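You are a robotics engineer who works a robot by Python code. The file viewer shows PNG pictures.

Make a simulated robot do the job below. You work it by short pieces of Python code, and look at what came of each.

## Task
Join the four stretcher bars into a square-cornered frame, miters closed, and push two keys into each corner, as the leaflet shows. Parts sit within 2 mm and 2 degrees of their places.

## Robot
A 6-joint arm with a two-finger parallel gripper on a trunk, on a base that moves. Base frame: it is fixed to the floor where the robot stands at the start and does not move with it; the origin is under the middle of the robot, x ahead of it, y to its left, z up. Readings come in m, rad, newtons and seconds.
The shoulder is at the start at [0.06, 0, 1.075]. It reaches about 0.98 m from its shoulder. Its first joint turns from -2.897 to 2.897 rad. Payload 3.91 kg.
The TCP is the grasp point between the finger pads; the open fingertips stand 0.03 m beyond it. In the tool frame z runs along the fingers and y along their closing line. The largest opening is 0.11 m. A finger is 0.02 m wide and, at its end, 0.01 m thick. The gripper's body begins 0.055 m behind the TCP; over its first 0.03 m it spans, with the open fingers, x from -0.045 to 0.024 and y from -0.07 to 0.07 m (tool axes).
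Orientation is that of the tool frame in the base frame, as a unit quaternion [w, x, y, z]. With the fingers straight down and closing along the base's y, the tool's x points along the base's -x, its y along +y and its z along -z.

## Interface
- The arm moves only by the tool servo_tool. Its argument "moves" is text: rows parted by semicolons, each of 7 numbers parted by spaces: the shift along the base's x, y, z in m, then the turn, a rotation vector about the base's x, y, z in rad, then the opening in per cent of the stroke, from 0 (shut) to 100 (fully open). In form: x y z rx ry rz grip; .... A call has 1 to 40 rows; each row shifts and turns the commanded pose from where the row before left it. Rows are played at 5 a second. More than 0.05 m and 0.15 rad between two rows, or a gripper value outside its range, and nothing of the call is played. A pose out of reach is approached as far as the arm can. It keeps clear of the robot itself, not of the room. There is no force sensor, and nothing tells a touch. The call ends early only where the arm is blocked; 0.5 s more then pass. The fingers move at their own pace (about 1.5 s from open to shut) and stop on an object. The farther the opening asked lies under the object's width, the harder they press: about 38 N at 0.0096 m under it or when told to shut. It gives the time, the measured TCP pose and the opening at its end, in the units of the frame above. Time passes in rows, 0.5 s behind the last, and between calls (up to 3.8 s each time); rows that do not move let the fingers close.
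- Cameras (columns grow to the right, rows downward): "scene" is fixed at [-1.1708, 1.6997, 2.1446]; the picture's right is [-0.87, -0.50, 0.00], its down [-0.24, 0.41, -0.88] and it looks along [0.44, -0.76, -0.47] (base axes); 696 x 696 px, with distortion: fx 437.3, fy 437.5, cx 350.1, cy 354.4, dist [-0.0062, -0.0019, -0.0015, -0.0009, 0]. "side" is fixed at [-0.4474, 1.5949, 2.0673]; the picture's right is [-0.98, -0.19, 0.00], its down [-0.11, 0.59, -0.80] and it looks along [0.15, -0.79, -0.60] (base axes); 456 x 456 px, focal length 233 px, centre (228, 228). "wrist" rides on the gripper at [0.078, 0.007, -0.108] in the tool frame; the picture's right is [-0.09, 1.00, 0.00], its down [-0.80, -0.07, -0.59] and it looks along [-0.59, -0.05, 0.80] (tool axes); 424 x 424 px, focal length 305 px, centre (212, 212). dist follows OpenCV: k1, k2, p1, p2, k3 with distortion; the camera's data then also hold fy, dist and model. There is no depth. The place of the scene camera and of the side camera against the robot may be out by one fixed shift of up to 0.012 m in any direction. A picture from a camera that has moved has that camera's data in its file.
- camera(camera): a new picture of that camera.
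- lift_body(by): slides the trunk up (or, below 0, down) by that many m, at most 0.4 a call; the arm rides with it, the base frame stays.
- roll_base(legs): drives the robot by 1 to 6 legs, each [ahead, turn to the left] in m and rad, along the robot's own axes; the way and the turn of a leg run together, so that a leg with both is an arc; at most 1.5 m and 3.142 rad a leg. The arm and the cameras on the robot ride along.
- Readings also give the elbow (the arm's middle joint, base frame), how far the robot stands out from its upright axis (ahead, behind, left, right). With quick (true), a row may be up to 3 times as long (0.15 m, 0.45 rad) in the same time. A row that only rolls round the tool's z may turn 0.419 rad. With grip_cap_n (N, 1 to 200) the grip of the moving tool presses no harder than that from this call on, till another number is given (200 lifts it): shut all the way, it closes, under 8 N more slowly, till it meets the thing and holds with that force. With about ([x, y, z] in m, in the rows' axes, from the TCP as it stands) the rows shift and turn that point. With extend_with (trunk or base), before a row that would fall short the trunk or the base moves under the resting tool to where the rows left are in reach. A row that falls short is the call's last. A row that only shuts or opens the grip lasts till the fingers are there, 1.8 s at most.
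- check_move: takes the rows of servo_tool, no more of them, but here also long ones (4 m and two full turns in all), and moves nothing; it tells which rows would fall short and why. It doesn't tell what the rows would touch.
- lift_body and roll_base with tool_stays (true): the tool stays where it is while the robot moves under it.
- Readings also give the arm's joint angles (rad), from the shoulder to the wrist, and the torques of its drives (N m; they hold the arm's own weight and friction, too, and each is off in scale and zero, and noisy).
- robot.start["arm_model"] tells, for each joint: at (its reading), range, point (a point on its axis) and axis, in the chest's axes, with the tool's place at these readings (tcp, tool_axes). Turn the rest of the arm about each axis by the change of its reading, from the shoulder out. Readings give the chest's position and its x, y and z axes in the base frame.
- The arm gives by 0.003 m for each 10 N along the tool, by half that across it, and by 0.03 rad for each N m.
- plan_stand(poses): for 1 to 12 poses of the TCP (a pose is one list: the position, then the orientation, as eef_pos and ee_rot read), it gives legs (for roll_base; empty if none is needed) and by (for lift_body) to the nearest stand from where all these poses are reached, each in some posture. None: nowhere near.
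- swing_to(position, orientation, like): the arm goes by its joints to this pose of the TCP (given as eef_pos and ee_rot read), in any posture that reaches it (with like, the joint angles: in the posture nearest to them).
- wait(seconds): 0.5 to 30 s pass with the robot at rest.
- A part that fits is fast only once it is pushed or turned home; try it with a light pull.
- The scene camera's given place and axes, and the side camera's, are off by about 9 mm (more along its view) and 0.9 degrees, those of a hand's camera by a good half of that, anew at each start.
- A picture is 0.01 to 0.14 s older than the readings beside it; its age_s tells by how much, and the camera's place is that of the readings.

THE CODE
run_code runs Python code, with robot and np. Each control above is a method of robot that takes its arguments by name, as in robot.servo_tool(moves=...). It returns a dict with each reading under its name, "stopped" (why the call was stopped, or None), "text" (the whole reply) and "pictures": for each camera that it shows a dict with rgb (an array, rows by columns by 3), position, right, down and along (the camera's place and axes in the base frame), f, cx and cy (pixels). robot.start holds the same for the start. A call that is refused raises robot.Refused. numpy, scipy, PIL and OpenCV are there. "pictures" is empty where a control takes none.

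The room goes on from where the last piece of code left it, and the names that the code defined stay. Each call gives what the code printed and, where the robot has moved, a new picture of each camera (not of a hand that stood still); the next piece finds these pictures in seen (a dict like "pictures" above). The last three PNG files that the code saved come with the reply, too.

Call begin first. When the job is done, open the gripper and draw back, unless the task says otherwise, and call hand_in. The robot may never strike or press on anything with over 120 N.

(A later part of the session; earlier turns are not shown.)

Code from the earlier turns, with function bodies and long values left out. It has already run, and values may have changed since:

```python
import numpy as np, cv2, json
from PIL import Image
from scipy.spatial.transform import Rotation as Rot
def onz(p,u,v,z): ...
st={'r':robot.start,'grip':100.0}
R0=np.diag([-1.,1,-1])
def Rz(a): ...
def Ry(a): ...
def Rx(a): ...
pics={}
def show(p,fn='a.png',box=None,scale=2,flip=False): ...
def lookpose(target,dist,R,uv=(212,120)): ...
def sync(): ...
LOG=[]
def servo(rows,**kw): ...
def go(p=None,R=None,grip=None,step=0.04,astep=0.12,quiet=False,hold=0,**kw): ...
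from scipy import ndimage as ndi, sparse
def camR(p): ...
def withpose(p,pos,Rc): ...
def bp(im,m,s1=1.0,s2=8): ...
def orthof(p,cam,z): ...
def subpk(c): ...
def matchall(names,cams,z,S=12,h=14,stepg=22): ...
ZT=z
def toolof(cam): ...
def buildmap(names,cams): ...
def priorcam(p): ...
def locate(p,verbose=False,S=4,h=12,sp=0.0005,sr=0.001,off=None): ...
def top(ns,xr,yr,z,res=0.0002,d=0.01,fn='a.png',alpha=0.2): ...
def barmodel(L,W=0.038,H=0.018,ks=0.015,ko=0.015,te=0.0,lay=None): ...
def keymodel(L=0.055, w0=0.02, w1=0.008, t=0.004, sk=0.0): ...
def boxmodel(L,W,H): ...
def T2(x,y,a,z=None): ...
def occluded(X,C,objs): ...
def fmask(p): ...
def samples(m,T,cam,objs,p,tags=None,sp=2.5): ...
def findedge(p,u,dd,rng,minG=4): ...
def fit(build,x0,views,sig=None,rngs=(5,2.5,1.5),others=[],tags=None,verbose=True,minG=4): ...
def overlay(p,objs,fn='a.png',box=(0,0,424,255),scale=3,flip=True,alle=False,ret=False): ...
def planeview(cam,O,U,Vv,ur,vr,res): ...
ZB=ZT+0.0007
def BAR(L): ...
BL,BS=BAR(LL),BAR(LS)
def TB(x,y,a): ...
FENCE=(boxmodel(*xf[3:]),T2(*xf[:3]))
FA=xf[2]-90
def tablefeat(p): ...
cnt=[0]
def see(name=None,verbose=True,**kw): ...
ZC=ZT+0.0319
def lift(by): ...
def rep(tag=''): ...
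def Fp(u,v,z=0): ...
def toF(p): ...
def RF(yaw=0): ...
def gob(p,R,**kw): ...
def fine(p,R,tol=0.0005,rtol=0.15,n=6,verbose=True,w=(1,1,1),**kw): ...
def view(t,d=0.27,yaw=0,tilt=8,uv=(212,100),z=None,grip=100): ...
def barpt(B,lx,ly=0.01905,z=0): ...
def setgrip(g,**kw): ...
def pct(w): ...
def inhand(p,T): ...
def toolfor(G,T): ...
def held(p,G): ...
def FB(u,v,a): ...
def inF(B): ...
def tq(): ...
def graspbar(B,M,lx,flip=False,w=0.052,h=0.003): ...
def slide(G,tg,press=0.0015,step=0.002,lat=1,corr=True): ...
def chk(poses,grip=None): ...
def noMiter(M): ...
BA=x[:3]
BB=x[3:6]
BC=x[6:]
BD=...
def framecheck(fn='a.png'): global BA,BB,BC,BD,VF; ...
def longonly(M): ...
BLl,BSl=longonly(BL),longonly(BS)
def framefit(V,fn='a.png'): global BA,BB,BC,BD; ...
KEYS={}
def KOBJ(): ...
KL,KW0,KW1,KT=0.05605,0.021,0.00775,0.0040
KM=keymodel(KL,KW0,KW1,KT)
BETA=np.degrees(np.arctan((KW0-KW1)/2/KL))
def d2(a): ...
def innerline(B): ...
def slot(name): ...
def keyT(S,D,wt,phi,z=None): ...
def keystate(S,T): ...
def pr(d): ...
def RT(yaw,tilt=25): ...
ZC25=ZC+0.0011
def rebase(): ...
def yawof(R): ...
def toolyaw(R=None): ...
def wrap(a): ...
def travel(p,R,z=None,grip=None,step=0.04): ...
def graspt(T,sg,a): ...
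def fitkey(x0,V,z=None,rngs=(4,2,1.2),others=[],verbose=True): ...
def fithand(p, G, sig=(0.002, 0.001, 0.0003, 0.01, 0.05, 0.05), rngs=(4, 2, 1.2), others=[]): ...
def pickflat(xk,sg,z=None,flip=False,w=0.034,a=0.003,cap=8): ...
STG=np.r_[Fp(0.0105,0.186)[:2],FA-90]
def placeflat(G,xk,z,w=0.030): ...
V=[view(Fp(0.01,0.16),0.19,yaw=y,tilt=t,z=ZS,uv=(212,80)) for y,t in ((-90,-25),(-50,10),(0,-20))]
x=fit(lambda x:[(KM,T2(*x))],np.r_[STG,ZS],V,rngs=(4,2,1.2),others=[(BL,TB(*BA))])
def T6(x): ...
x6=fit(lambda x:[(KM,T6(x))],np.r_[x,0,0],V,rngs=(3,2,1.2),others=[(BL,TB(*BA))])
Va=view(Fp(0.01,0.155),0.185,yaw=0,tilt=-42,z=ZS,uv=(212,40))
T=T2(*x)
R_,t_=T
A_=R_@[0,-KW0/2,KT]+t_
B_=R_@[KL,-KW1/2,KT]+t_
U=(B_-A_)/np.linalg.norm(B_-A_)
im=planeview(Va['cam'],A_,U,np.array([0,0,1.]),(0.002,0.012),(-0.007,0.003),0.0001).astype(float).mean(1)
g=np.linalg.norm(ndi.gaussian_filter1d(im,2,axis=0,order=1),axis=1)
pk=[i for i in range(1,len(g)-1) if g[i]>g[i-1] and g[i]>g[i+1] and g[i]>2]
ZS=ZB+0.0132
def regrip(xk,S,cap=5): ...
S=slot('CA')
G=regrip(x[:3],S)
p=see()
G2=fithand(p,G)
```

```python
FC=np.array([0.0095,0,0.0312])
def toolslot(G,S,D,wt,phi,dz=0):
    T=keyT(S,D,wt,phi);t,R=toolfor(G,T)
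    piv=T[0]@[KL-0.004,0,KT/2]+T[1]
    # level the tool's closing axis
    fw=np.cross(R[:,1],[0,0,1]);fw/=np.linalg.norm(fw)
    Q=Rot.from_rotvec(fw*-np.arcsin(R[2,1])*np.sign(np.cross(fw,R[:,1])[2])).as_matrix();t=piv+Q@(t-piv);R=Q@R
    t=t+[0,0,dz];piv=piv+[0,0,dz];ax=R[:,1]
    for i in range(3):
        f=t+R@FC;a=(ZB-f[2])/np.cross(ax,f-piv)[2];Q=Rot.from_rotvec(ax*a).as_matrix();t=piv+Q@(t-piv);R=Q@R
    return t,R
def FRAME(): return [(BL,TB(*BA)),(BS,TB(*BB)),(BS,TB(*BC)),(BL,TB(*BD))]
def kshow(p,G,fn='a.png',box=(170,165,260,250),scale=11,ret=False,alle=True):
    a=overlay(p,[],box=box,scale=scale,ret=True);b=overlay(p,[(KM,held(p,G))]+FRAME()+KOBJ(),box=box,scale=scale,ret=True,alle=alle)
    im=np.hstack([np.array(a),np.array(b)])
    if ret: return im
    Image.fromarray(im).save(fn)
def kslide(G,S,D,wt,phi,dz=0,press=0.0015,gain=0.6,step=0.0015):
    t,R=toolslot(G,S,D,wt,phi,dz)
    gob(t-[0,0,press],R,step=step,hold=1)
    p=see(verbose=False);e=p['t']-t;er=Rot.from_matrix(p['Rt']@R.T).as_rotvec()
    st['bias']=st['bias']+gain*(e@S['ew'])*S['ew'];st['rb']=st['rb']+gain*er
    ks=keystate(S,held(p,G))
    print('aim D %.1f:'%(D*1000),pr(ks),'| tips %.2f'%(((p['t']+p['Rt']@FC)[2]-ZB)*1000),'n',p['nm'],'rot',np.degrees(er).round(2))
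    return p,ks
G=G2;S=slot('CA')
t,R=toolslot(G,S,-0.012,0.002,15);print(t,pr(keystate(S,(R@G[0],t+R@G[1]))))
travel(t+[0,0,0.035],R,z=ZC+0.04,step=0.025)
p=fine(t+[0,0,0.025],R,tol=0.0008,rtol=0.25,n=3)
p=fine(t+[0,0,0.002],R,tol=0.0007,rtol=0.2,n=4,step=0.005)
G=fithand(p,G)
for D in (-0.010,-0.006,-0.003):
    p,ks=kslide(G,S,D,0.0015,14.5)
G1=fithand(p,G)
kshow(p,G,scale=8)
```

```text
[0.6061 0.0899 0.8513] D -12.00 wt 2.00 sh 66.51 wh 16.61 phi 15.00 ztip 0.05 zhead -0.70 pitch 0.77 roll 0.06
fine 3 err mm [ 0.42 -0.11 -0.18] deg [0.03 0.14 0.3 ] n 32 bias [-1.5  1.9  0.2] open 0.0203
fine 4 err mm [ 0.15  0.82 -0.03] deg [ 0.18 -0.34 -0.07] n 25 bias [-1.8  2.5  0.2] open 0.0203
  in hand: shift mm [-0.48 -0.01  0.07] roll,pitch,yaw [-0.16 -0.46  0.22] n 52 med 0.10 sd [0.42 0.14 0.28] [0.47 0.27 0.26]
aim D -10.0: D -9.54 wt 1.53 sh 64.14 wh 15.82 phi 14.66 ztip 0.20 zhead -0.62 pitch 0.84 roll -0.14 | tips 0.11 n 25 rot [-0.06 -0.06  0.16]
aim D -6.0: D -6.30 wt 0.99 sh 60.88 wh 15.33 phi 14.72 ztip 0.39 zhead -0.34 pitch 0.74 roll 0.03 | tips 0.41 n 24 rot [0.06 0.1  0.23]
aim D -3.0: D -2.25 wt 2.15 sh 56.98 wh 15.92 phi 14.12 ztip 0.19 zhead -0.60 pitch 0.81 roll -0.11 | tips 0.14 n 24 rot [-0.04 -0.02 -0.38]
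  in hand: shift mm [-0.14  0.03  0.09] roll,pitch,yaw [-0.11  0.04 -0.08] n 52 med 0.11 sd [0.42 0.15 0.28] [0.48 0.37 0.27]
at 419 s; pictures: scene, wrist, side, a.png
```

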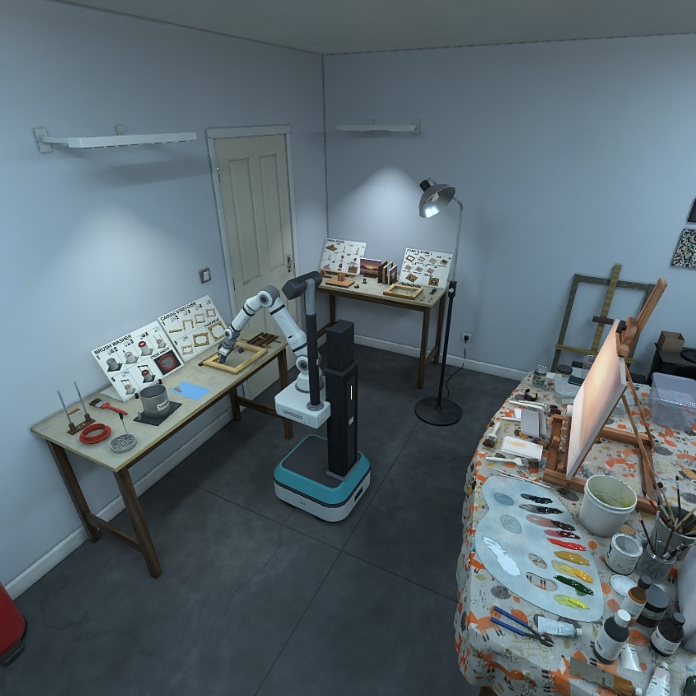

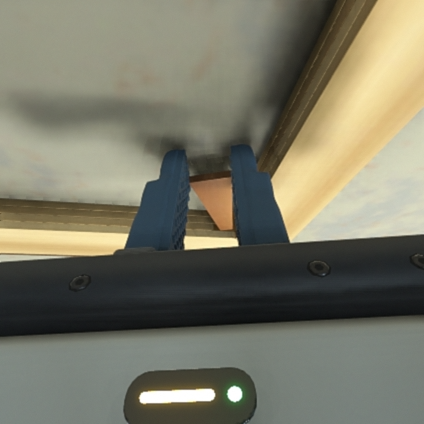

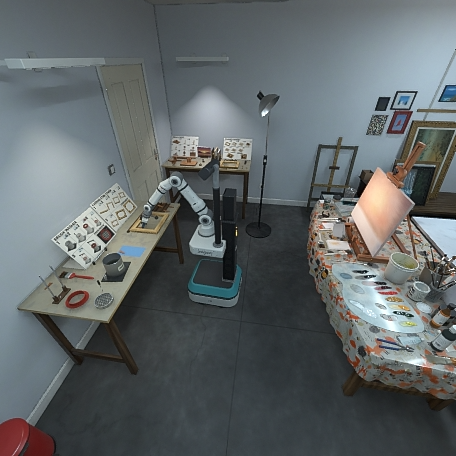

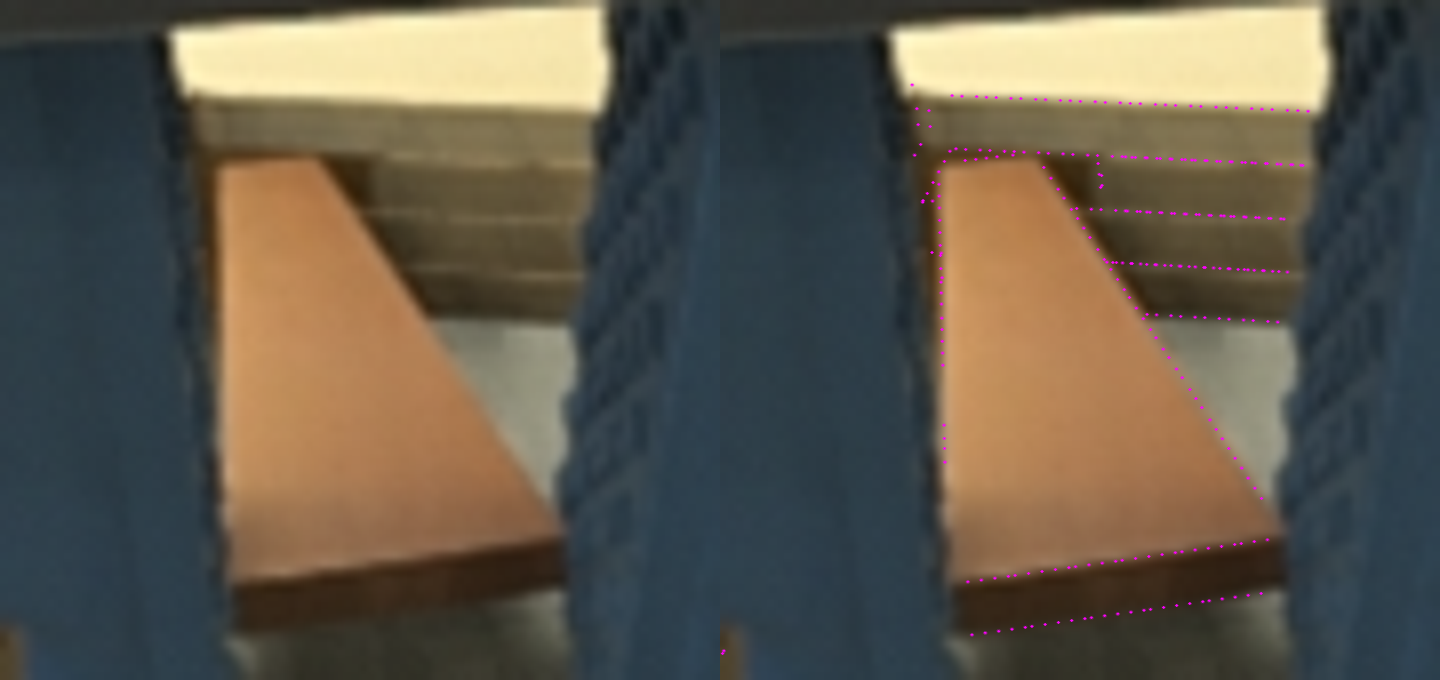

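```python
BA=FB(inF(BA)[0]/1000,0.0029,inF(BA)[2])
ims=[]
for D in (0.001,0.004,0.0072):
    p,ks=kslide(G,S,D,0.0011,14.3,dz=-0.0002,press=0.002)
    ims.append(overlay(p,[],box=(175,165,255,250),scale=6,ret=True))
    G1=fithand(p,G,others=FRAME())
Image.fromarray(np.hstack([np.array(i) for i in ims])).save('a.png')
```

```text
aim D 1.0: D -0.14 wt 2.41 sh 54.87 wh 16.21 phi 14.15 ztip 0.25 zhead -0.51 pitch 0.78 roll -0.01 | tips 0.23 n 23 rot [ 0.09 -0.13 -0.15]
  in hand: shift mm [ 0.01 -0.    0.03] roll,pitch,yaw [-0.01 -0.46  0.08] n 48 med 0.08 sd [0.43 0.16 0.29] [0.48 0.47 0.28]
aim D 4.0: D 3.62 wt 0.50 sh 51.10 wh 14.30 phi 14.15 ztip 0.04 zhead -0.71 pitch 0.76 roll -0.07 | tips 0.03 n 21 rot [ 0.03 -0.15 -0.15]
  in hand: shift mm [ 0.03 -0.06  0.03] roll,pitch,yaw [-0.01 -0.51  0.17] n 47 med 0.09 sd [0.44 0.16 0.29] [0.48 0.52 0.31]
aim D 7.2: D 6.20 wt 0.79 sh 48.52 wh 14.63 phi 14.20 ztip -0.34 zhead -0.62 pitch 0.29 roll 0.05 | tips 0.19 n 18 rot [-0.04  0.34 -0.1 ]
  in hand: shift mm [ 0.01 -0.06  0.04] roll,pitch,yaw [ 0.01 -0.43  0.2 ] n 45 med 0.09 sd [0.44 0.16 0.29] [0.48 0.54 0.31]
at 422 s; pictures: scene, wrist, side, a.png
```

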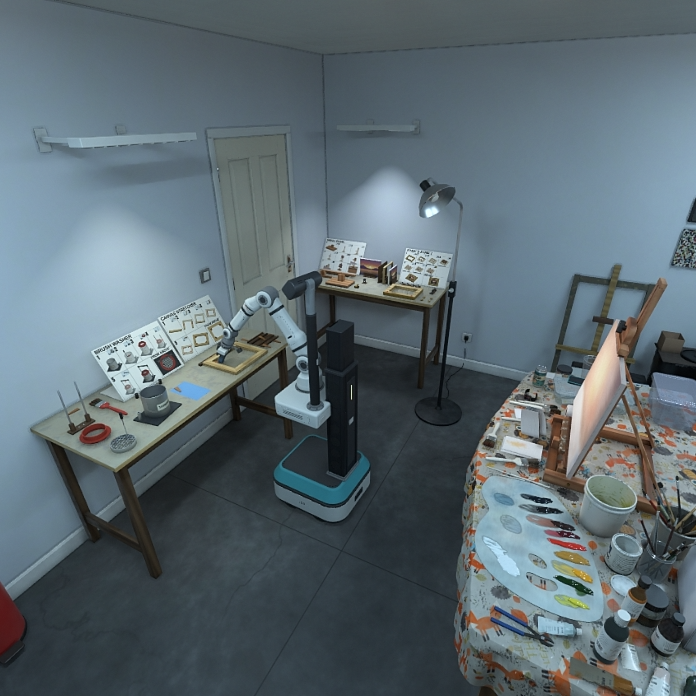

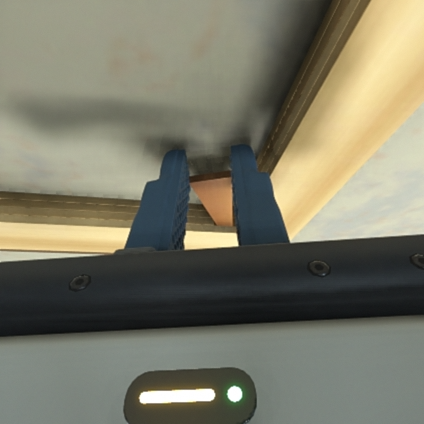

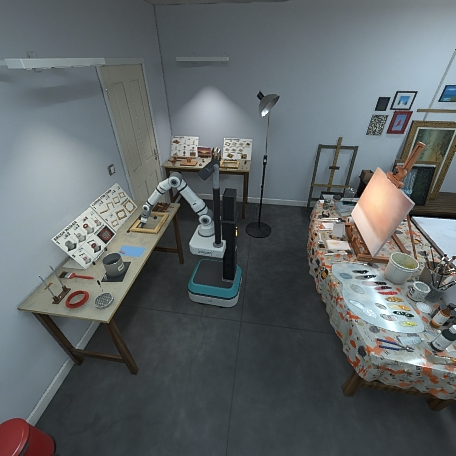

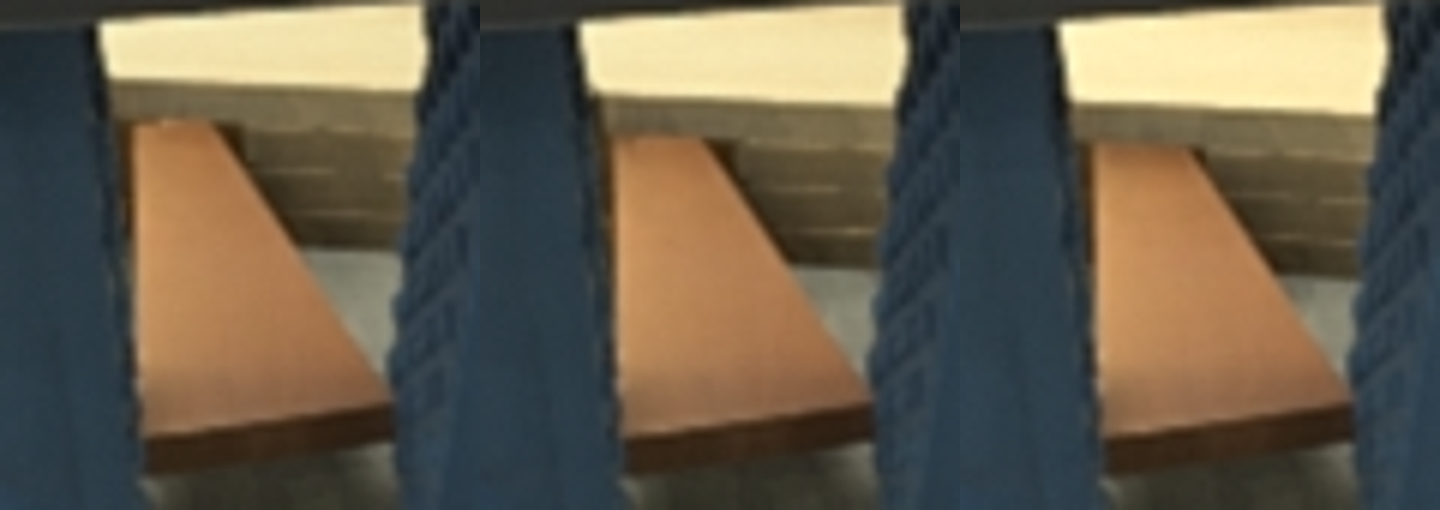

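```python
p,ks=kslide(G,S,0.0087,0.0009,14.2,dz=-0.0002,press=0.0015)
Tk=held(p,G);ims=[overlay(p,[],box=(170,150,260,250),scale=5,ret=True)]
print(setgrip(pct(0.0245)))
p=see(verbose=False);ims.append(overlay(p,[],box=(170,150,260,250),scale=5,ret=True))
go(st['cp']+[0,0,0.003],quiet=True);go(st['cp']+[0,0,0.028],step=0.007,quiet=True)
p=see(verbose=False);ims.append(overlay(p,[],box=(170,100,260,200),scale=5,ret=True))
Image.fromarray(np.hstack([np.array(i) for i in ims])).save('a.png')
def fitslotkey(S,T0,V,sig=(0.004,0.003,0.0004,0.03,0.1,0.1),rngs=(6,3,1.5),others=None,verbose=True):
    # turns about the point of the key that lies in the mouth
    ks=keystate(S,T0);c=np.array([KL-max(ks['D'],4)/1000*0.6,0,KT/2])
    def mk(x):
        R=T0[0]@Rot.from_rotvec(x[3:]).as_matrix();return (R,T0[1]+T0[0]@(c+x[:3])-R@c)
    oth=FRAME()+[(KM,T) for n,T in KEYS.items() if n!=S['name']]
    x=fit(lambda x:[(KM,mk(x))],np.zeros(6),V,sig=sig,rngs=rngs,verbose=False,others=oth)
    T=mk(x)
    if verbose: print(S['name'],pr(keystate(S,T)),'| n',len(fit.e),'med %.2f'%np.median(np.abs(fit.e)),'sd',(fit.sd[:3]*1000).round(2),np.degrees(fit.sd[3:]).round(2))
    return T
def droop(S,T,deg):
    c=np.array([KL-keystate(S,T)['D']/1000*0.5,0,KT/2]);R=T[0]@Ry(-(deg-keystate(S,T)['pitch']));return (R,T[1]+T[0]@c-R@c)
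Tk=fitslotkey(S,droop(S,Tk,5),[p])
overlay(p,[(KM,Tk)]+FRAME(),'b.png',box=(150,90,280,220),scale=7)
```

```text
aim D 8.7: D 8.45 wt 0.83 sh 46.28 wh 14.62 phi 14.14 ztip 0.09 zhead -0.55 pitch 0.66 roll 0.03 | tips 0.20 n 17 rot [ 0.08 -0.01 -0.06]
0.0245
CA D 7.88 wt 0.58 sh 46.38 wh 14.44 phi 14.34 ztip 0.61 zhead -6.27 pitch 7.05 roll -1.42 | n 61 med 0.11 sd [0.99 0.15 0.35] [1.05 1.32 0.31]
at 426 s; pictures: scene, wrist, side, a.png, b.png
```

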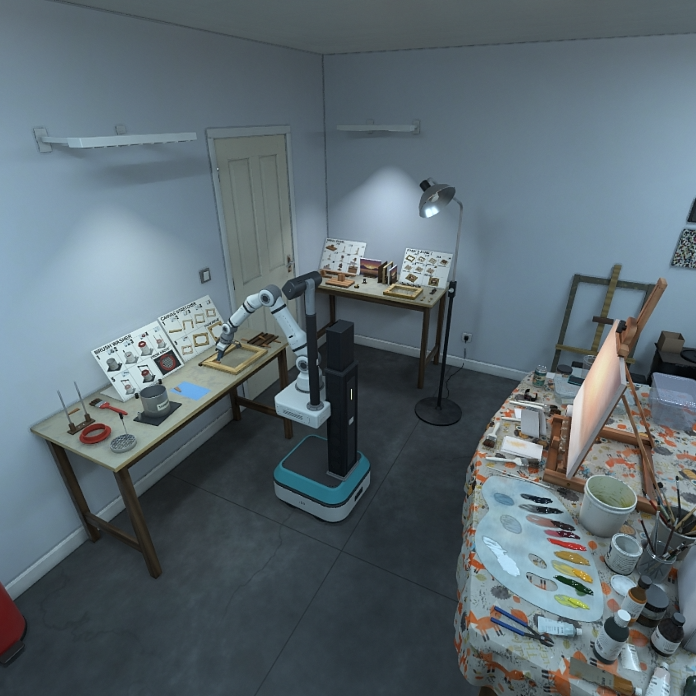

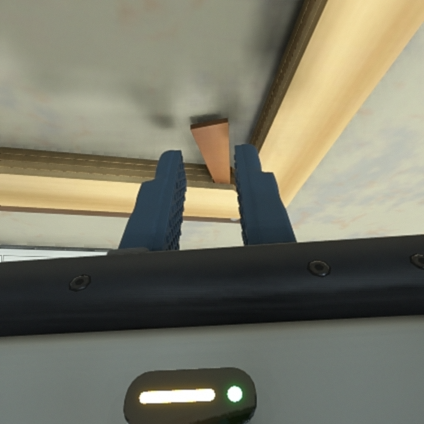

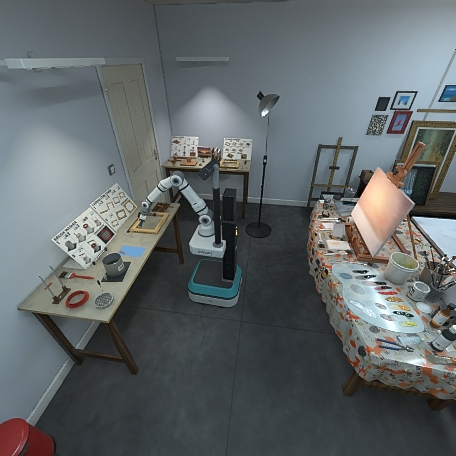

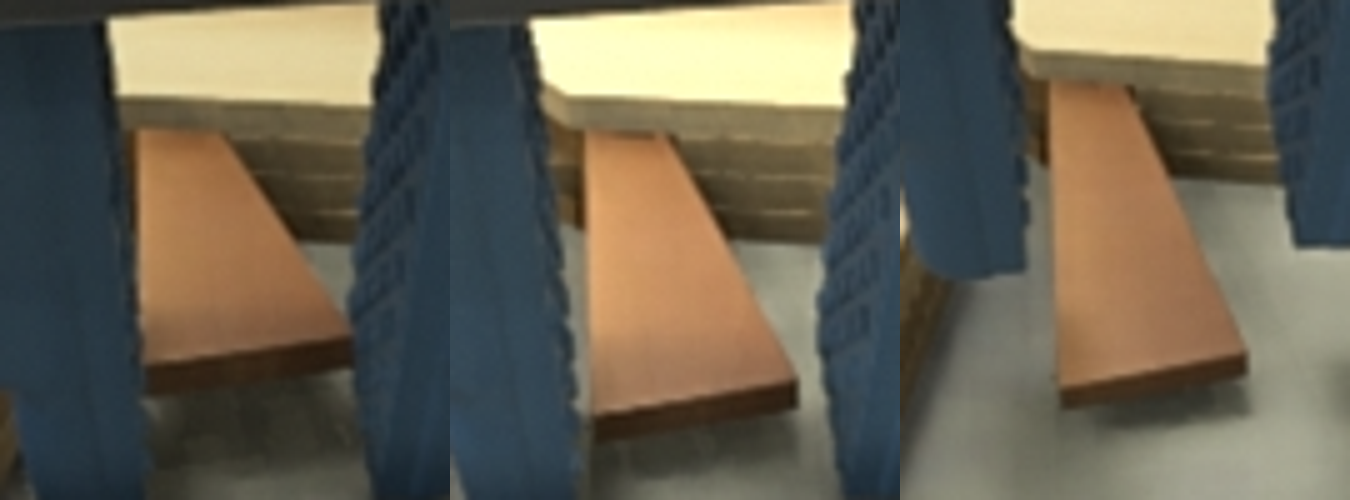

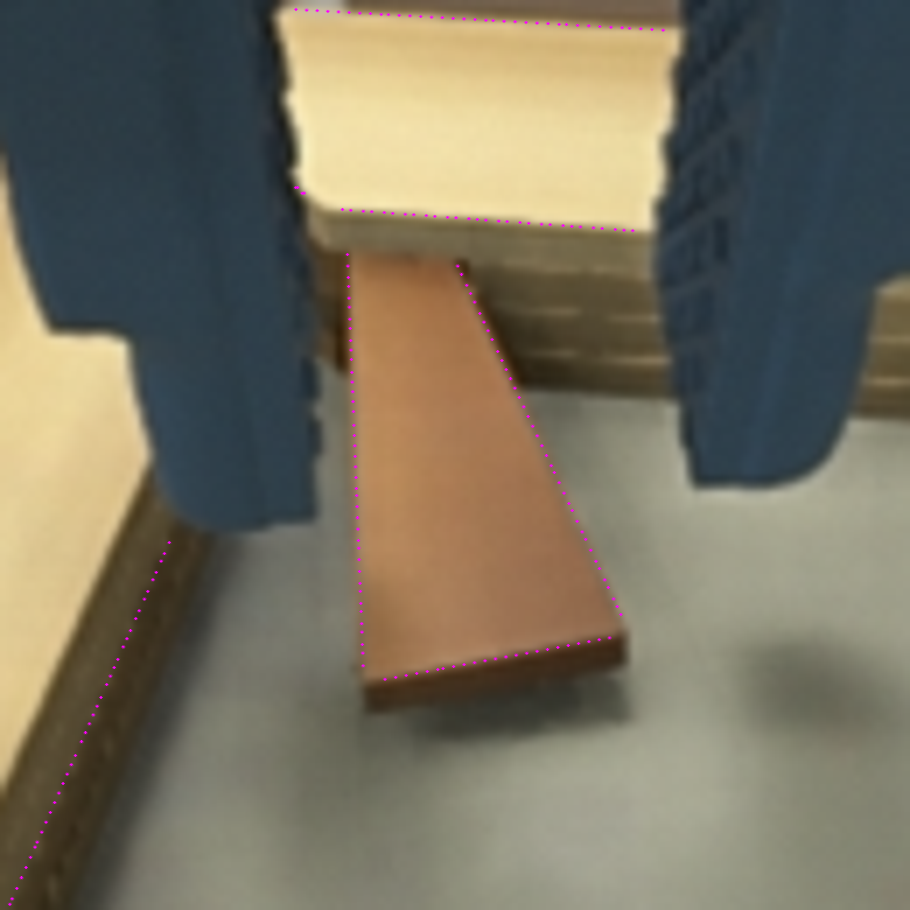

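```python
def SP(S,s,w,z): return S['O']+s*S['es']+w*S['ew']+[0,0,z]
def pushR(S,ahead=False): return Rz(S['ang']+180+S['sg']*BETA+(180 if ahead else 0))@R0
def outer(S,T):
    X=T[0]@[0,-S['sg']*KW0/2,KT/2]+T[1];return (X-S['O'])@S['es'],(X-S['O'])@S['ew']
def lookkey(S,T,ahead=False,second=False):
    """look at the key from above with the fingers shut and off to the side"""
    c=T[0]@[0.02,0,0]+T[1]
    R=pushR(S,ahead)
    t=lookpose(c,0.175,R,(212,75))
    gob(t,R,hold=1);return see(verbose=False)
def swing(S,T,wend=0.0240,ahead=False,h=0.001):
    so,wo=outer(S,T);R=Rz(S['ang']+180+(180 if ahead else 0))@R0
    a=SP(S,so+0.001,wo+0.0093+0.005,ZC+h);b=SP(S,so+0.004,wend+0.0093,ZC+h)
    travel(a+[0,0,0.028],R,z=ZC+0.028,grip=0,step=0.02)
    fine(a+[0,0,0.022],R,tol=0.001,rtol=0.4,n=2,verbose=False)
    fine(a,R,tol=0.0007,rtol=0.4,n=4,step=0.006)
    m=b+0.003*S['ew'];gob(m,R,step=0.0015,hold=1)
    p=see(verbose=False);st['bias']=st['bias']+0.7*(p['t']-m)*[1,1,0.5]
    gob(b,R,step=0.001,hold=1);p=see(verbose=False);print('swing end err w %.2f'%((p['t']-b)@S['ew']*1000),'z %.2f'%((p['t']-b)[2]*1000))
    gob(b+0.004*S['ew'],R,step=0.002);gob(b+0.004*S['ew']+[0,0,0.028],R,step=0.01)
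    return p
setgrip(0,grip_cap_n=20)
p=swing(S,Tk)
p2=lookkey(S,Tk)
T0=droop(S,keyT(S,0.009,0.003,0),7)
Tk=fitslotkey(S,T0,[p2],rngs=(8,4,1.5))
overlay(p2,[(KM,Tk)]+FRAME(),'a.png',box=(130,10,300,170),scale=6);show(p,'b.png',box=(100,100,320,255),scale=5,flip=True)
```

```text
fine 2 err mm [-0.27  0.51  0.21] deg [-0.33 -0.11 -0.05] n 33 bias [-0.9  1.   0.3] open 0.0001
swing end err w -0.89 z 0.48
CA D 8.49 wt 1.16 sh 46.86 wh 2.30 phi 1.18 ztip 0.98 zhead -10.04 pitch 11.33 roll 0.20 | n 97 med 0.10 sd [0.09 0.09 0.39] [1.64 1.08 0.16]
at 438 s; pictures: scene, wrist, side, a.png, b.png
```

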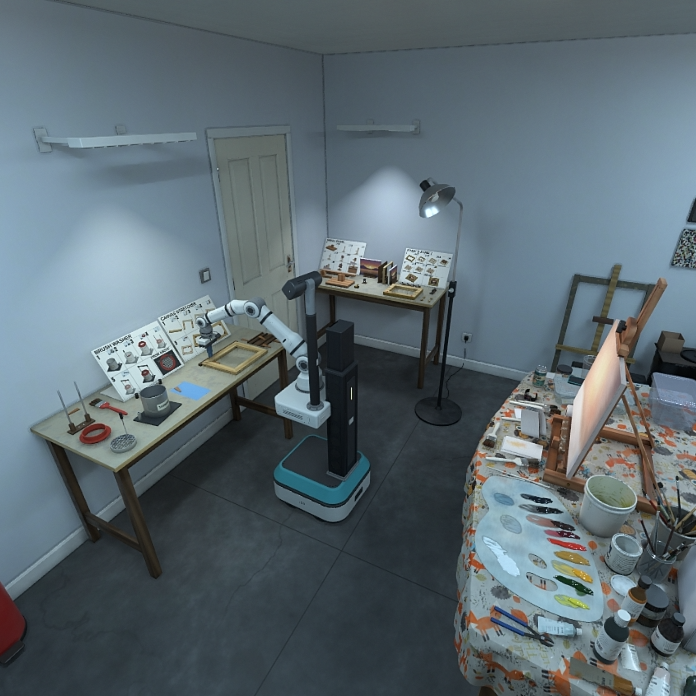

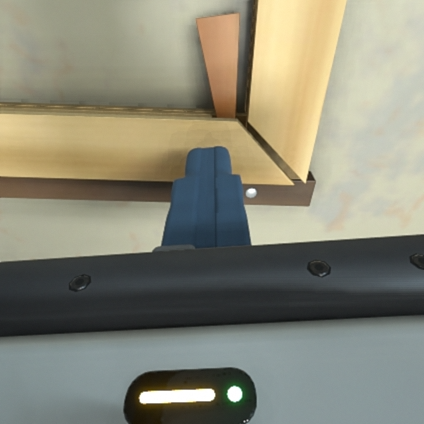

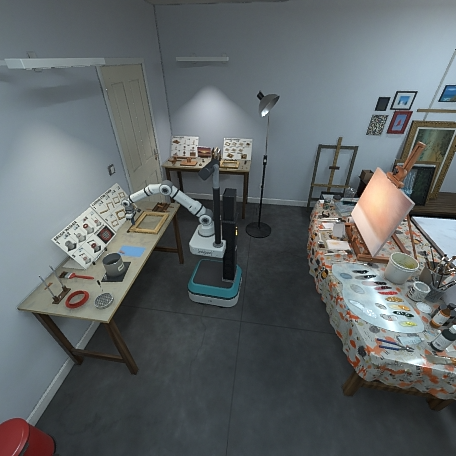

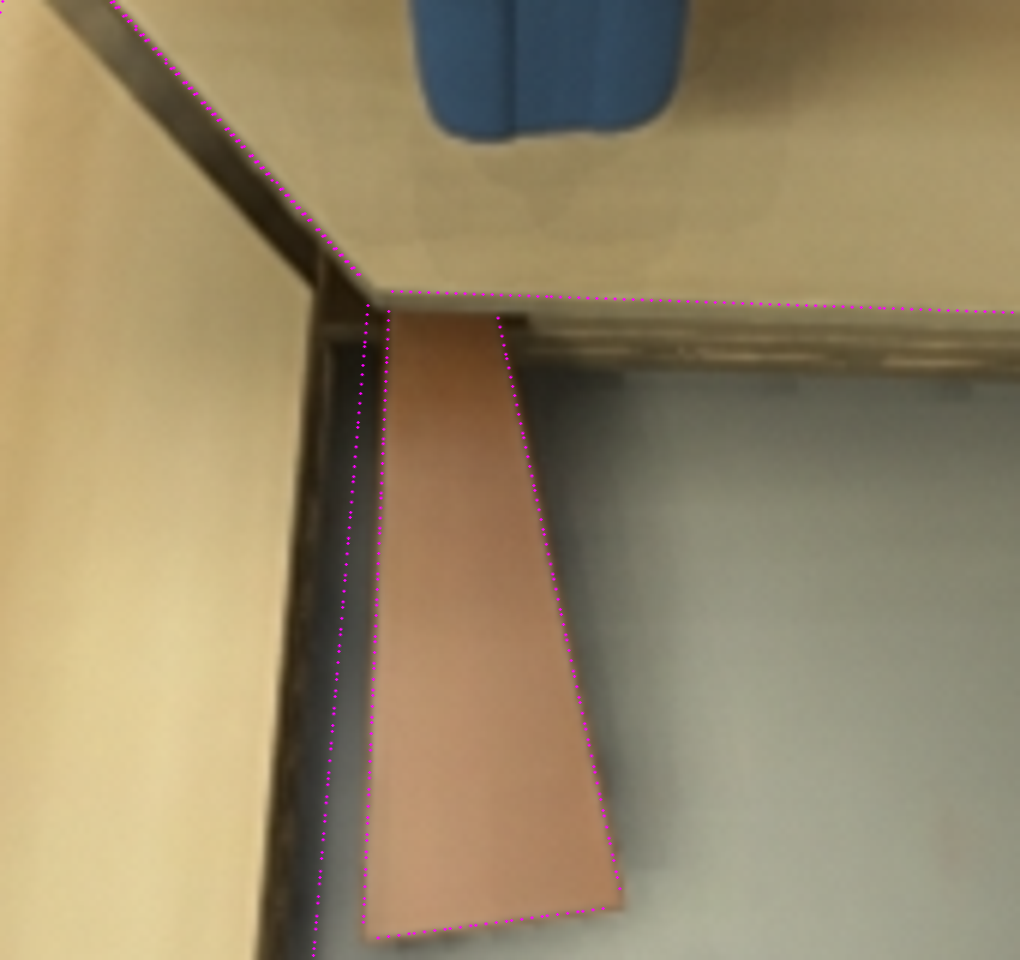

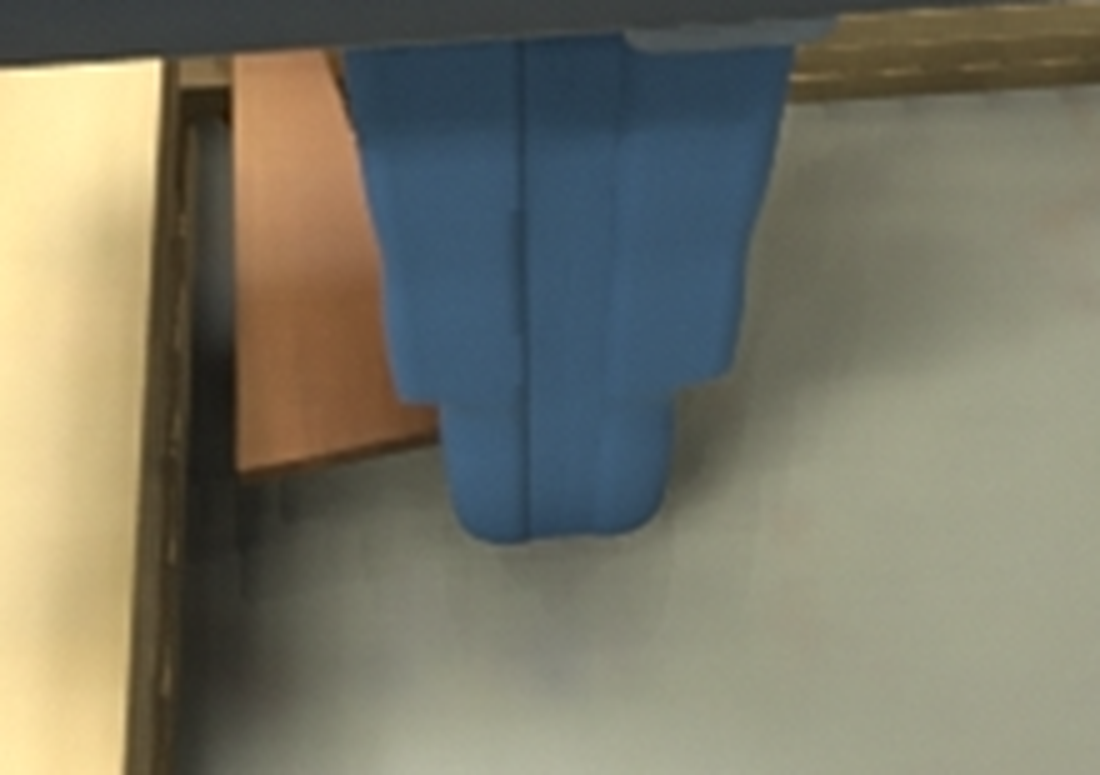

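```python
ns=['p%d'%i for i in range(cnt[0]-26,cnt[0]+1)]
for n in ns:
    p=pics[n];dS=p['t']-S['O']
    try:
        x=fit(lambda x:[(BSl,TB(*x))],BC+[0,0.002,0],[p],sig=[0.0001,0.01,0.5],rngs=(9,5,2,1.2),verbose=False)
        far=toF(barpt(x,-0.06,0))[1]*1000
    except Exception as e: far=np.nan
    print(n,'tool s %.1f w %.1f z %.1f'%(dS@S['es']*1000,dS@S['ew']*1000,(p['t'][2]-ZC)*1000),'open',p['open'],'C v %.2f'%far,len(fit.e))
```

```text
p247 tool s -51.4 w -80.0 z 4.8 open 0.0319 C v 155.72 55
p248 tool s -52.0 w -79.9 z 4.6 open 0.0319 C v 155.28 56
p249 tool s -52.4 w -79.9 z 4.9 open 0.0203 C v 155.29 57
p250 tool s -50.3 w -79.9 z 39.6 open 0.0203 C v 155.37 123
p251 tool s 76.4 w 30.6 z 25.9 open 0.0203 C v 155.64 158
p252 tool s 74.9 w 30.1 z 26.0 open 0.0203 C v 155.64 158
p253 tool s 74.6 w 30.0 z 25.9 open 0.0203 C v 155.61 157
p254 tool s 75.8 w 29.4 z 3.0 open 0.0203 C v 155.71 158
p255 tool s 74.1 w 30.0 z 2.6 open 0.0203 C v 155.67 158
p256 tool s 75.4 w 30.3 z 3.7 open 0.0203 C v 155.77 159
p257 tool s 74.8 w 29.1 z 3.1 open 0.0203 C v 155.73 157
p258 tool s 72.2 w 28.7 z 1.2 open 0.0203 C v 155.65 154
p259 tool s 68.9 w 28.3 z 1.5 open 0.0203 C v 156.05 154
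p260 tool s 65.1 w 28.8 z 1.3 open 0.0203 C v 155.68 151
p261 tool s 63.0 w 29.1 z 1.4 open 0.0203 C v 155.79 153
p262 tool s 59.2 w 27.1 z 1.2 open 0.0203 C v 155.49 152
p263 tool s 56.5 w 27.5 z 1.3 open 0.0203 C v 155.80 151
p264 tool s 54.4 w 27.5 z 1.3 open 0.0203 C v 155.72 152
p265 tool s 54.3 w 27.6 z 1.3 open 0.0245 C v 160.05 149
p266 tool s 54.1 w 27.7 z 30.9 open 0.0245 C v 159.90 154
p267 tool s 38.2 w 48.0 z 23.6 open 0.0001 C v 159.80 165
p268 tool s 40.1 w 49.6 z 23.1 open 0.0001 C v 159.84 162
p269 tool s 40.6 w 49.5 z 0.5 open 0.0001 C v 160.02 123
p270 tool s 40.1 w 47.8 z 1.2 open 0.0001 C v 160.16 126
p271 tool s 43.4 w 34.5 z 0.6 open 0.0001 C v 160.00 175
p272 tool s 44.2 w 32.4 z 1.5 open 0.0001 C v 159.79 189
p273 tool s -15.3 w 14.4 z 40.5 open 0.0001 C v 159.89 121
at 438 s; pictures: none, as the robot has not moved
```

```python
go(st['cp']+[-0.03,-0.03,0.03],quiet=True)
def trace(w,n=7,**kw):
    out=[];t0=st['r']['clock']
    for i in range(n):
        r=servo([[0,0,0.00002*(-1)**i,0,0,0,pct(w)]],**kw);out.append('%.1fs %.1f'%(r['clock']-t0,r['opening']*1000))
    print('to %.1f:'%(w*1000),out)
setgrip(pct(0.0203),grip_cap_n=5);print(setgrip(pct(0.0203)))
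trace(0.0245);trace(0.0265);trace(0.0203);trace(0.026)
```

```text
0.0203
to 24.5: ['0.6s 25.1', '0.9s 25.1', '1.2s 25.1', '1.5s 25.1', '1.8s 25.1', '2.1s 25.1', '2.4s 25.1']
to 26.5: ['0.9s 25.5', '1.7s 29.3', '2.1s 26.3', '2.4s 26.3', '2.7s 26.3', '3.0s 26.3', '3.3s 26.3']
to 20.3: ['1.2s 20.5', '1.5s 20.5', '1.8s 20.5', '2.1s 20.5', '2.4s 20.5', '2.7s 20.5', '3.0s 20.5']
to 26.0: ['0.6s 26.3', '0.9s 26.3', '1.2s 26.3', '1.5s 26.3', '1.8s 26.3', '2.1s 26.3', '2.4s 26.3']
at 451 s; pictures: scene, wrist, side
```

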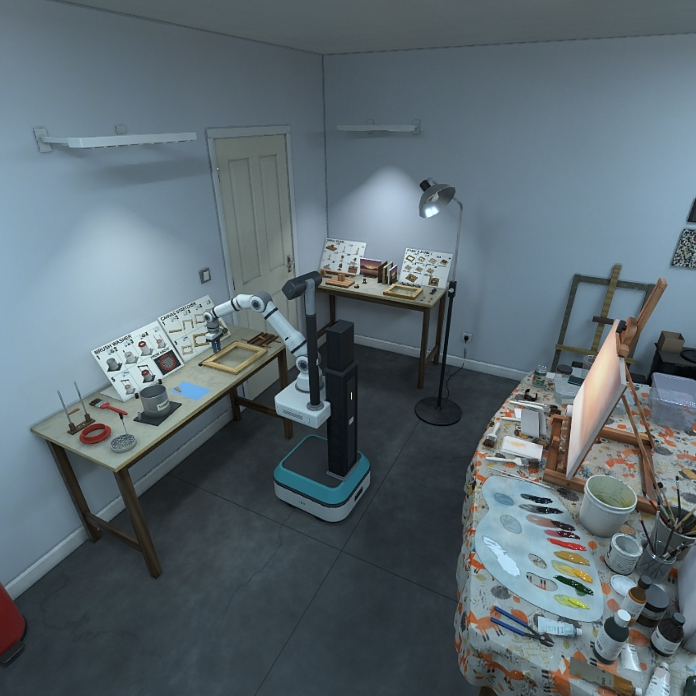

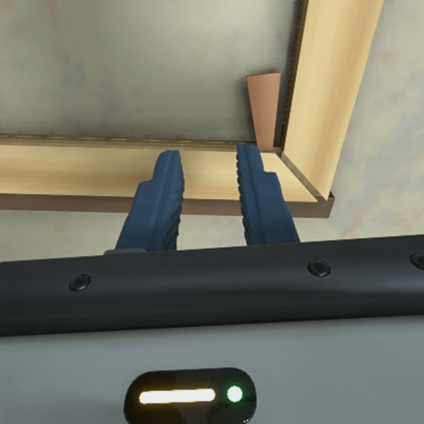

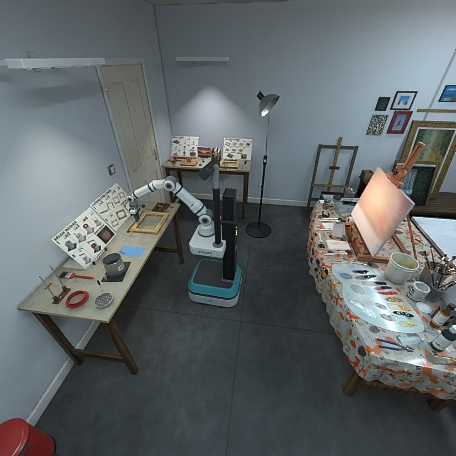

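```python
for c,R_,r in LOG[-62:-28]:
    if 421<r['clock']<427: print(r['clock'],r['opening'],r['eef_pos'],r['joint torques'])
R=RF(-90)
a=Fp(0.0099,-0.172,ZC+0.004)
R=RF(90)
travel(a+[0,0,0.04],R,grip=pct(0.034))
fine(a+[0,0,0.025],R,tol=0.0008,rtol=0.4,n=3)
overlay(st['p'],[FENCE]+FRAME())
```

```text
422.0 0.0203 [0.6246, 0.0926, 0.8517] [0.43, -19.63, -0.74, -6.52, -0.16, -0.27, 0.07]
422.7 0.0203 [0.6273, 0.0932, 0.8504] [0.11, -21.25, -0.39, -6.92, -0.06, -0.25, 0.11]
424.2 0.0245 [0.6273, 0.093, 0.8504] [0.07, -21.56, -0.49, -7.28, 0.02, -0.31, 0.02]
424.7 0.0245 [0.6275, 0.0925, 0.8528] [0.12, -22.13, -0.41, -7.79, -0.01, -0.3, 0.06]
426.1 0.0245 [0.6272, 0.0933, 0.8815] [-0.32, -21.35, -0.4, -8.13, -0.03, -0.3, 0.05]
fine 3 err mm [-0.09 -0.65 -0.2 ] deg [0.09 0.23 0.03] n 4 bias [-1.6  2.9 -0.3] open 0.0342
at 456 s; pictures: scene, wrist, side, a.png
```

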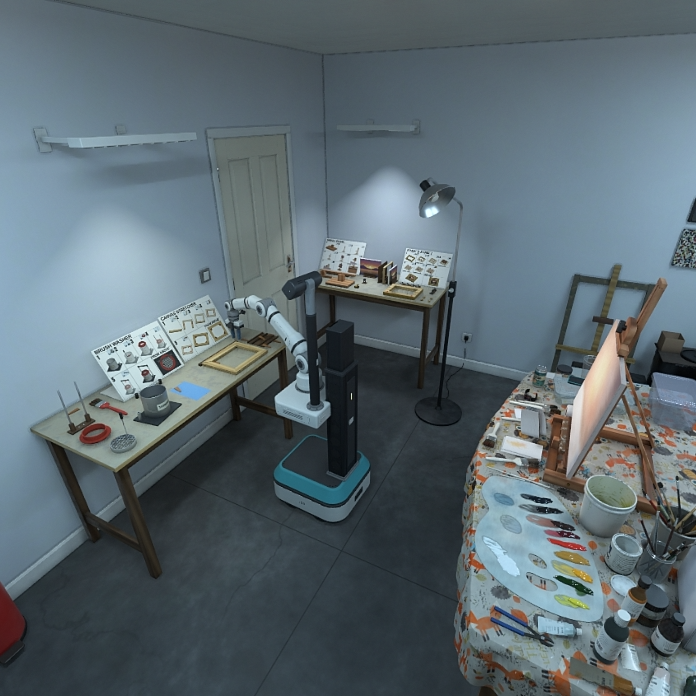

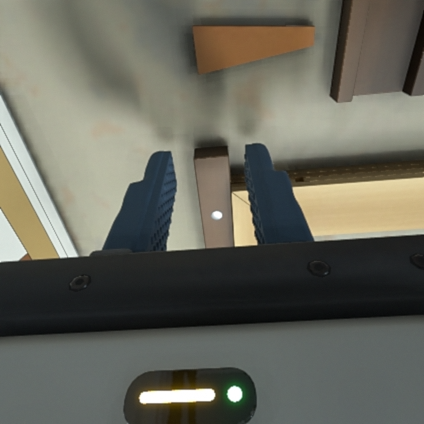

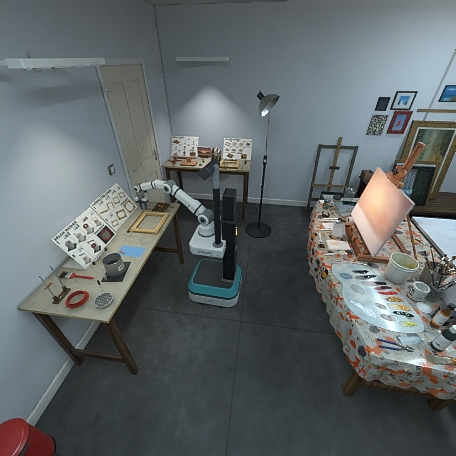

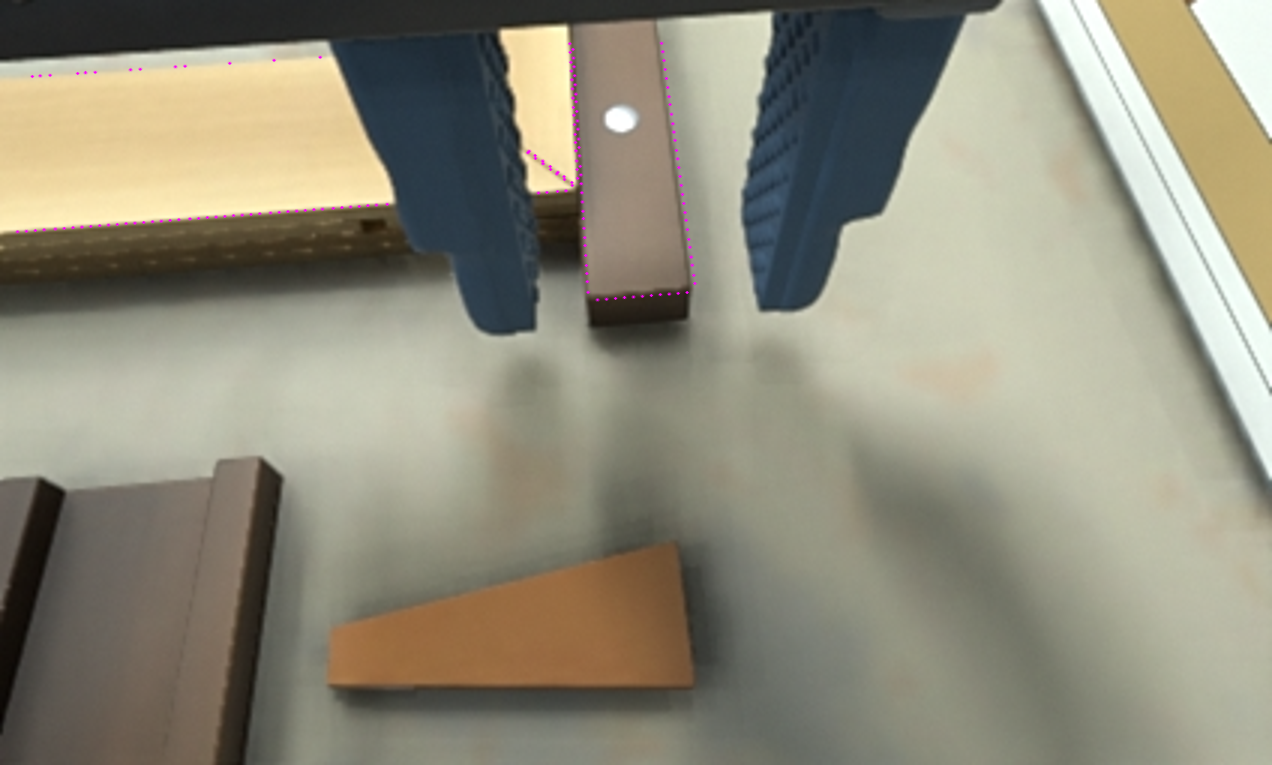

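```python
def keyblobs(p,z=None):
    im=cv2.GaussianBlur(p['rgb'].astype(np.float32),(0,0),0.8)+1
    m=((im[...,0]/im[...,1]>1.28)&(im[...,1]/im[...,2]>1.2)&(im[...,0]>95)).astype(np.uint8);m[250:]=0
    n,lab,stt,cen=cv2.connectedComponentsWithStats(m)
    cam=p['cam'] if 'cam' in p else priorcam(p)
    return [(onz(cam,*(cen[i]+0.5),ZB+0.004 if z is None else z),stt[i,4]) for i in range(1,n) if stt[i,4]>120]
for n,p in pics.items():
    if p['rgb'].shape[0]!=424: continue
    for X,a in keyblobs(p):
        if 0.66<X[0]<0.82 and -0.27<X[1]<-0.15: print(n,X[:2],a,'tool',p['tcp'])
```

```text
s0 [ 0.7758 -0.1855] 462 tool [ 0.7737 -0.2338  1.1329]
s1 [ 0.7647 -0.1865] 153 tool [ 0.5907 -0.2961  1.1052]
s2 [ 0.7595 -0.1846] 130 tool [0.5903 0.006  1.1074]
s3 [ 0.7711 -0.1846] 426 tool [0.7558 0.0049 1.1034]
s4 [ 0.7836 -0.1811] 207 tool [0.7489 0.1072 1.106 ]
e0b [ 0.7818 -0.1802] 248 tool [0.6559 0.0048 0.9138]
e1 [ 0.7674 -0.1846] 525 tool [ 0.6578 -0.138   0.9144]
c0 [ 0.7713 -0.1846] 626 tool [ 0.6986 -0.0992  0.9935]
c3 [ 0.7561 -0.1856] 182 tool [0.6292 0.0009 0.9991]
c15 [ 0.7566 -0.1857] 254 tool [ 0.661  -0.0995  0.9944]
c17 [ 0.7731 -0.1832] 563 tool [ 0.6408 -0.0694  1.0147]
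p34 [ 0.7236 -0.2105] 1724 tool [ 0.7018 -0.1689  0.8779]
p35 [ 0.7179 -0.2132] 1750 tool [ 0.705  -0.1694  0.8799]
p36 [ 0.7183 -0.2132] 1844 tool [ 0.7048 -0.1714  0.8811]
p41 [ 0.7206 -0.2126] 1004 tool [ 0.7245 -0.0991  0.983 ]
p55 [ 0.7203 -0.2128] 1010 tool [ 0.6958 -0.1313  0.9608]
p70 [ 0.6968 -0.2142] 233 tool [ 0.6498 -0.1268  0.8533]
p71 [ 0.7012 -0.2142] 409 tool [ 0.6573 -0.1255  0.8542]
p72 [ 0.7048 -0.2139] 576 tool [ 0.6608 -0.1267  0.8533]
p73 [ 0.706  -0.2135] 699 tool [ 0.6658 -0.1263  0.8533]
p74 [ 0.7071 -0.2137] 741 tool [ 0.6664 -0.1273  0.8543]
p75 [ 0.7065 -0.2139] 748 tool [ 0.6669 -0.1268  0.8543]
p76 [ 0.7068 -0.2137] 729 tool [ 0.667  -0.126   0.8535]
p77 [ 0.7062 -0.2137] 727 tool [ 0.6672 -0.1259  0.8536]
p78 [ 0.7065 -0.2132] 736 tool [ 0.667  -0.1259  0.8534]
p79 [ 0.705  -0.2138] 627 tool [ 0.6623 -0.1253  0.8538]
p80 [ 0.7069 -0.2138] 625 tool [ 0.6652 -0.1271  0.8533]
p81 [ 0.7068 -0.2135] 747 tool [ 0.6669 -0.1283  0.8536]
p82 [ 0.7066 -0.2134] 758 tool [ 0.667  -0.1281  0.8537]
p83 [ 0.7065 -0.2136] 709 tool [ 0.6673 -0.1279  0.8536]
p84 [ 0.7062 -0.2136] 725 tool [ 0.6684 -0.1262  0.8531]
p85 [ 0.7063 -0.2136] 730 tool [ 0.6682 -0.1262  0.853 ]
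p86 [ 0.706  -0.2135] 712 tool [ 0.6665 -0.1258  0.8533]
p87 [ 0.7048 -0.2137] 632 tool [ 0.6644 -0.1276  0.8532]
p88 [ 0.7033 -0.214 ] 514 tool [ 0.6607 -0.1269  0.854 ]
p89 [ 0.7041 -0.2141] 548 tool [ 0.6611 -0.1269  0.855 ]
p90 [ 0.7059 -0.2142] 663 tool [ 0.6644 -0.1251  0.854 ]
p91 [ 0.7067 -0.2139] 731 tool [ 0.6673 -0.1249  0.8537]
p92 [ 0.7066 -0.2135] 754 tool [ 0.6674 -0.1248  0.8537]
p93 [ 0.7063 -0.2132] 733 tool [ 0.6677 -0.1248  0.8538]
p94 [ 0.7066 -0.2137] 715 tool [ 0.6675 -0.1248  0.8537]
p95 [ 0.7053 -0.2136] 643 tool [ 0.664  -0.1253  0.8536]
p96 [ 0.7062 -0.2133] 731 tool [ 0.6664 -0.1256  0.8537]
p97 [ 0.7063 -0.2135] 740 tool [ 0.6666 -0.1255  0.8537]
p98 [ 0.7062 -0.213 ] 715 tool [ 0.6678 -0.1245  0.8526]
p99 [ 0.7063 -0.2135] 730 tool [ 0.6678 -0.1244  0.8526]
p100 [ 0.7064 -0.2135] 721 tool [ 0.6678 -0.1246  0.8526]
p101 [ 0.7064 -0.2135] 745 tool [ 0.6678 -0.1246  0.8526]
p102 [ 0.7203 -0.2128] 995 tool [ 0.6936 -0.1258  0.961 ]
p148 [ 0.7202 -0.2127] 971 tool [ 0.6939 -0.1266  0.9629]
p210 [ 0.7183 -0.2122] 1242 tool [ 0.7375 -0.1213  0.9362]
p274 [ 0.7219 -0.214 ] 3957 tool [ 0.7427 -0.1617  0.8782]
p275 [ 0.7207 -0.2142] 3547 tool [ 0.7409 -0.1638  0.8807]
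p276 [ 0.7223 -0.2141] 3993 tool [ 0.7426 -0.1645  0.8796]
at 456 s; pictures: none, as the robot has not moved
```

```python
fine(a+[-0.0005,0,0],R,tol=0.0008,rtol=0.4,n=3,step=0.006)
for dw in (0.0042,0.0055,0.007):
    setgrip(0,grip_cap_n=5);o=setgrip(0);print('holding',o)
    trace(o+dw,n=4)
```

```text
NOTE None ['out of reach, approached as far as the arm can: row 18 (row 18: the arm is stretched; short by 0.004 m and 0.0 rad)']
!! off by [-0.0799 -0.0751 -0.0769]
Traceback (most recent call last):
  File "code61", line 2, in <module>
    fine(a+[-0.0005,0,0],R,tol=0.0008,rtol=0.4,n=3,step=0.006)
    ~~~~^^^^^^^^^^^^^^^^^^^^^^^^^^^^^^^^^^^^^^^^^^^^^^^^^^^^^^
  File "code24", line 13, in fine
    gob(p,R,hold=1,**kw);q=see(verbose=False)
    ~~~^^^^^^^^^^^^^^^^^
  File "code24", line 9, in gob
    return go(np.array(p)-st['bias'],Rot.from_rotvec(-st['rb']).as_matrix()@R,**kw)
  File "code13", line 40, in go
    if st['bad']: raise RuntimeError('move fell short')
                  ^^^^^^^^^^^^^^^^^^^^^^^^^^^^^^^^^^^^^
RuntimeError: move fell short
at 461 s; pictures: scene, wrist, side
```

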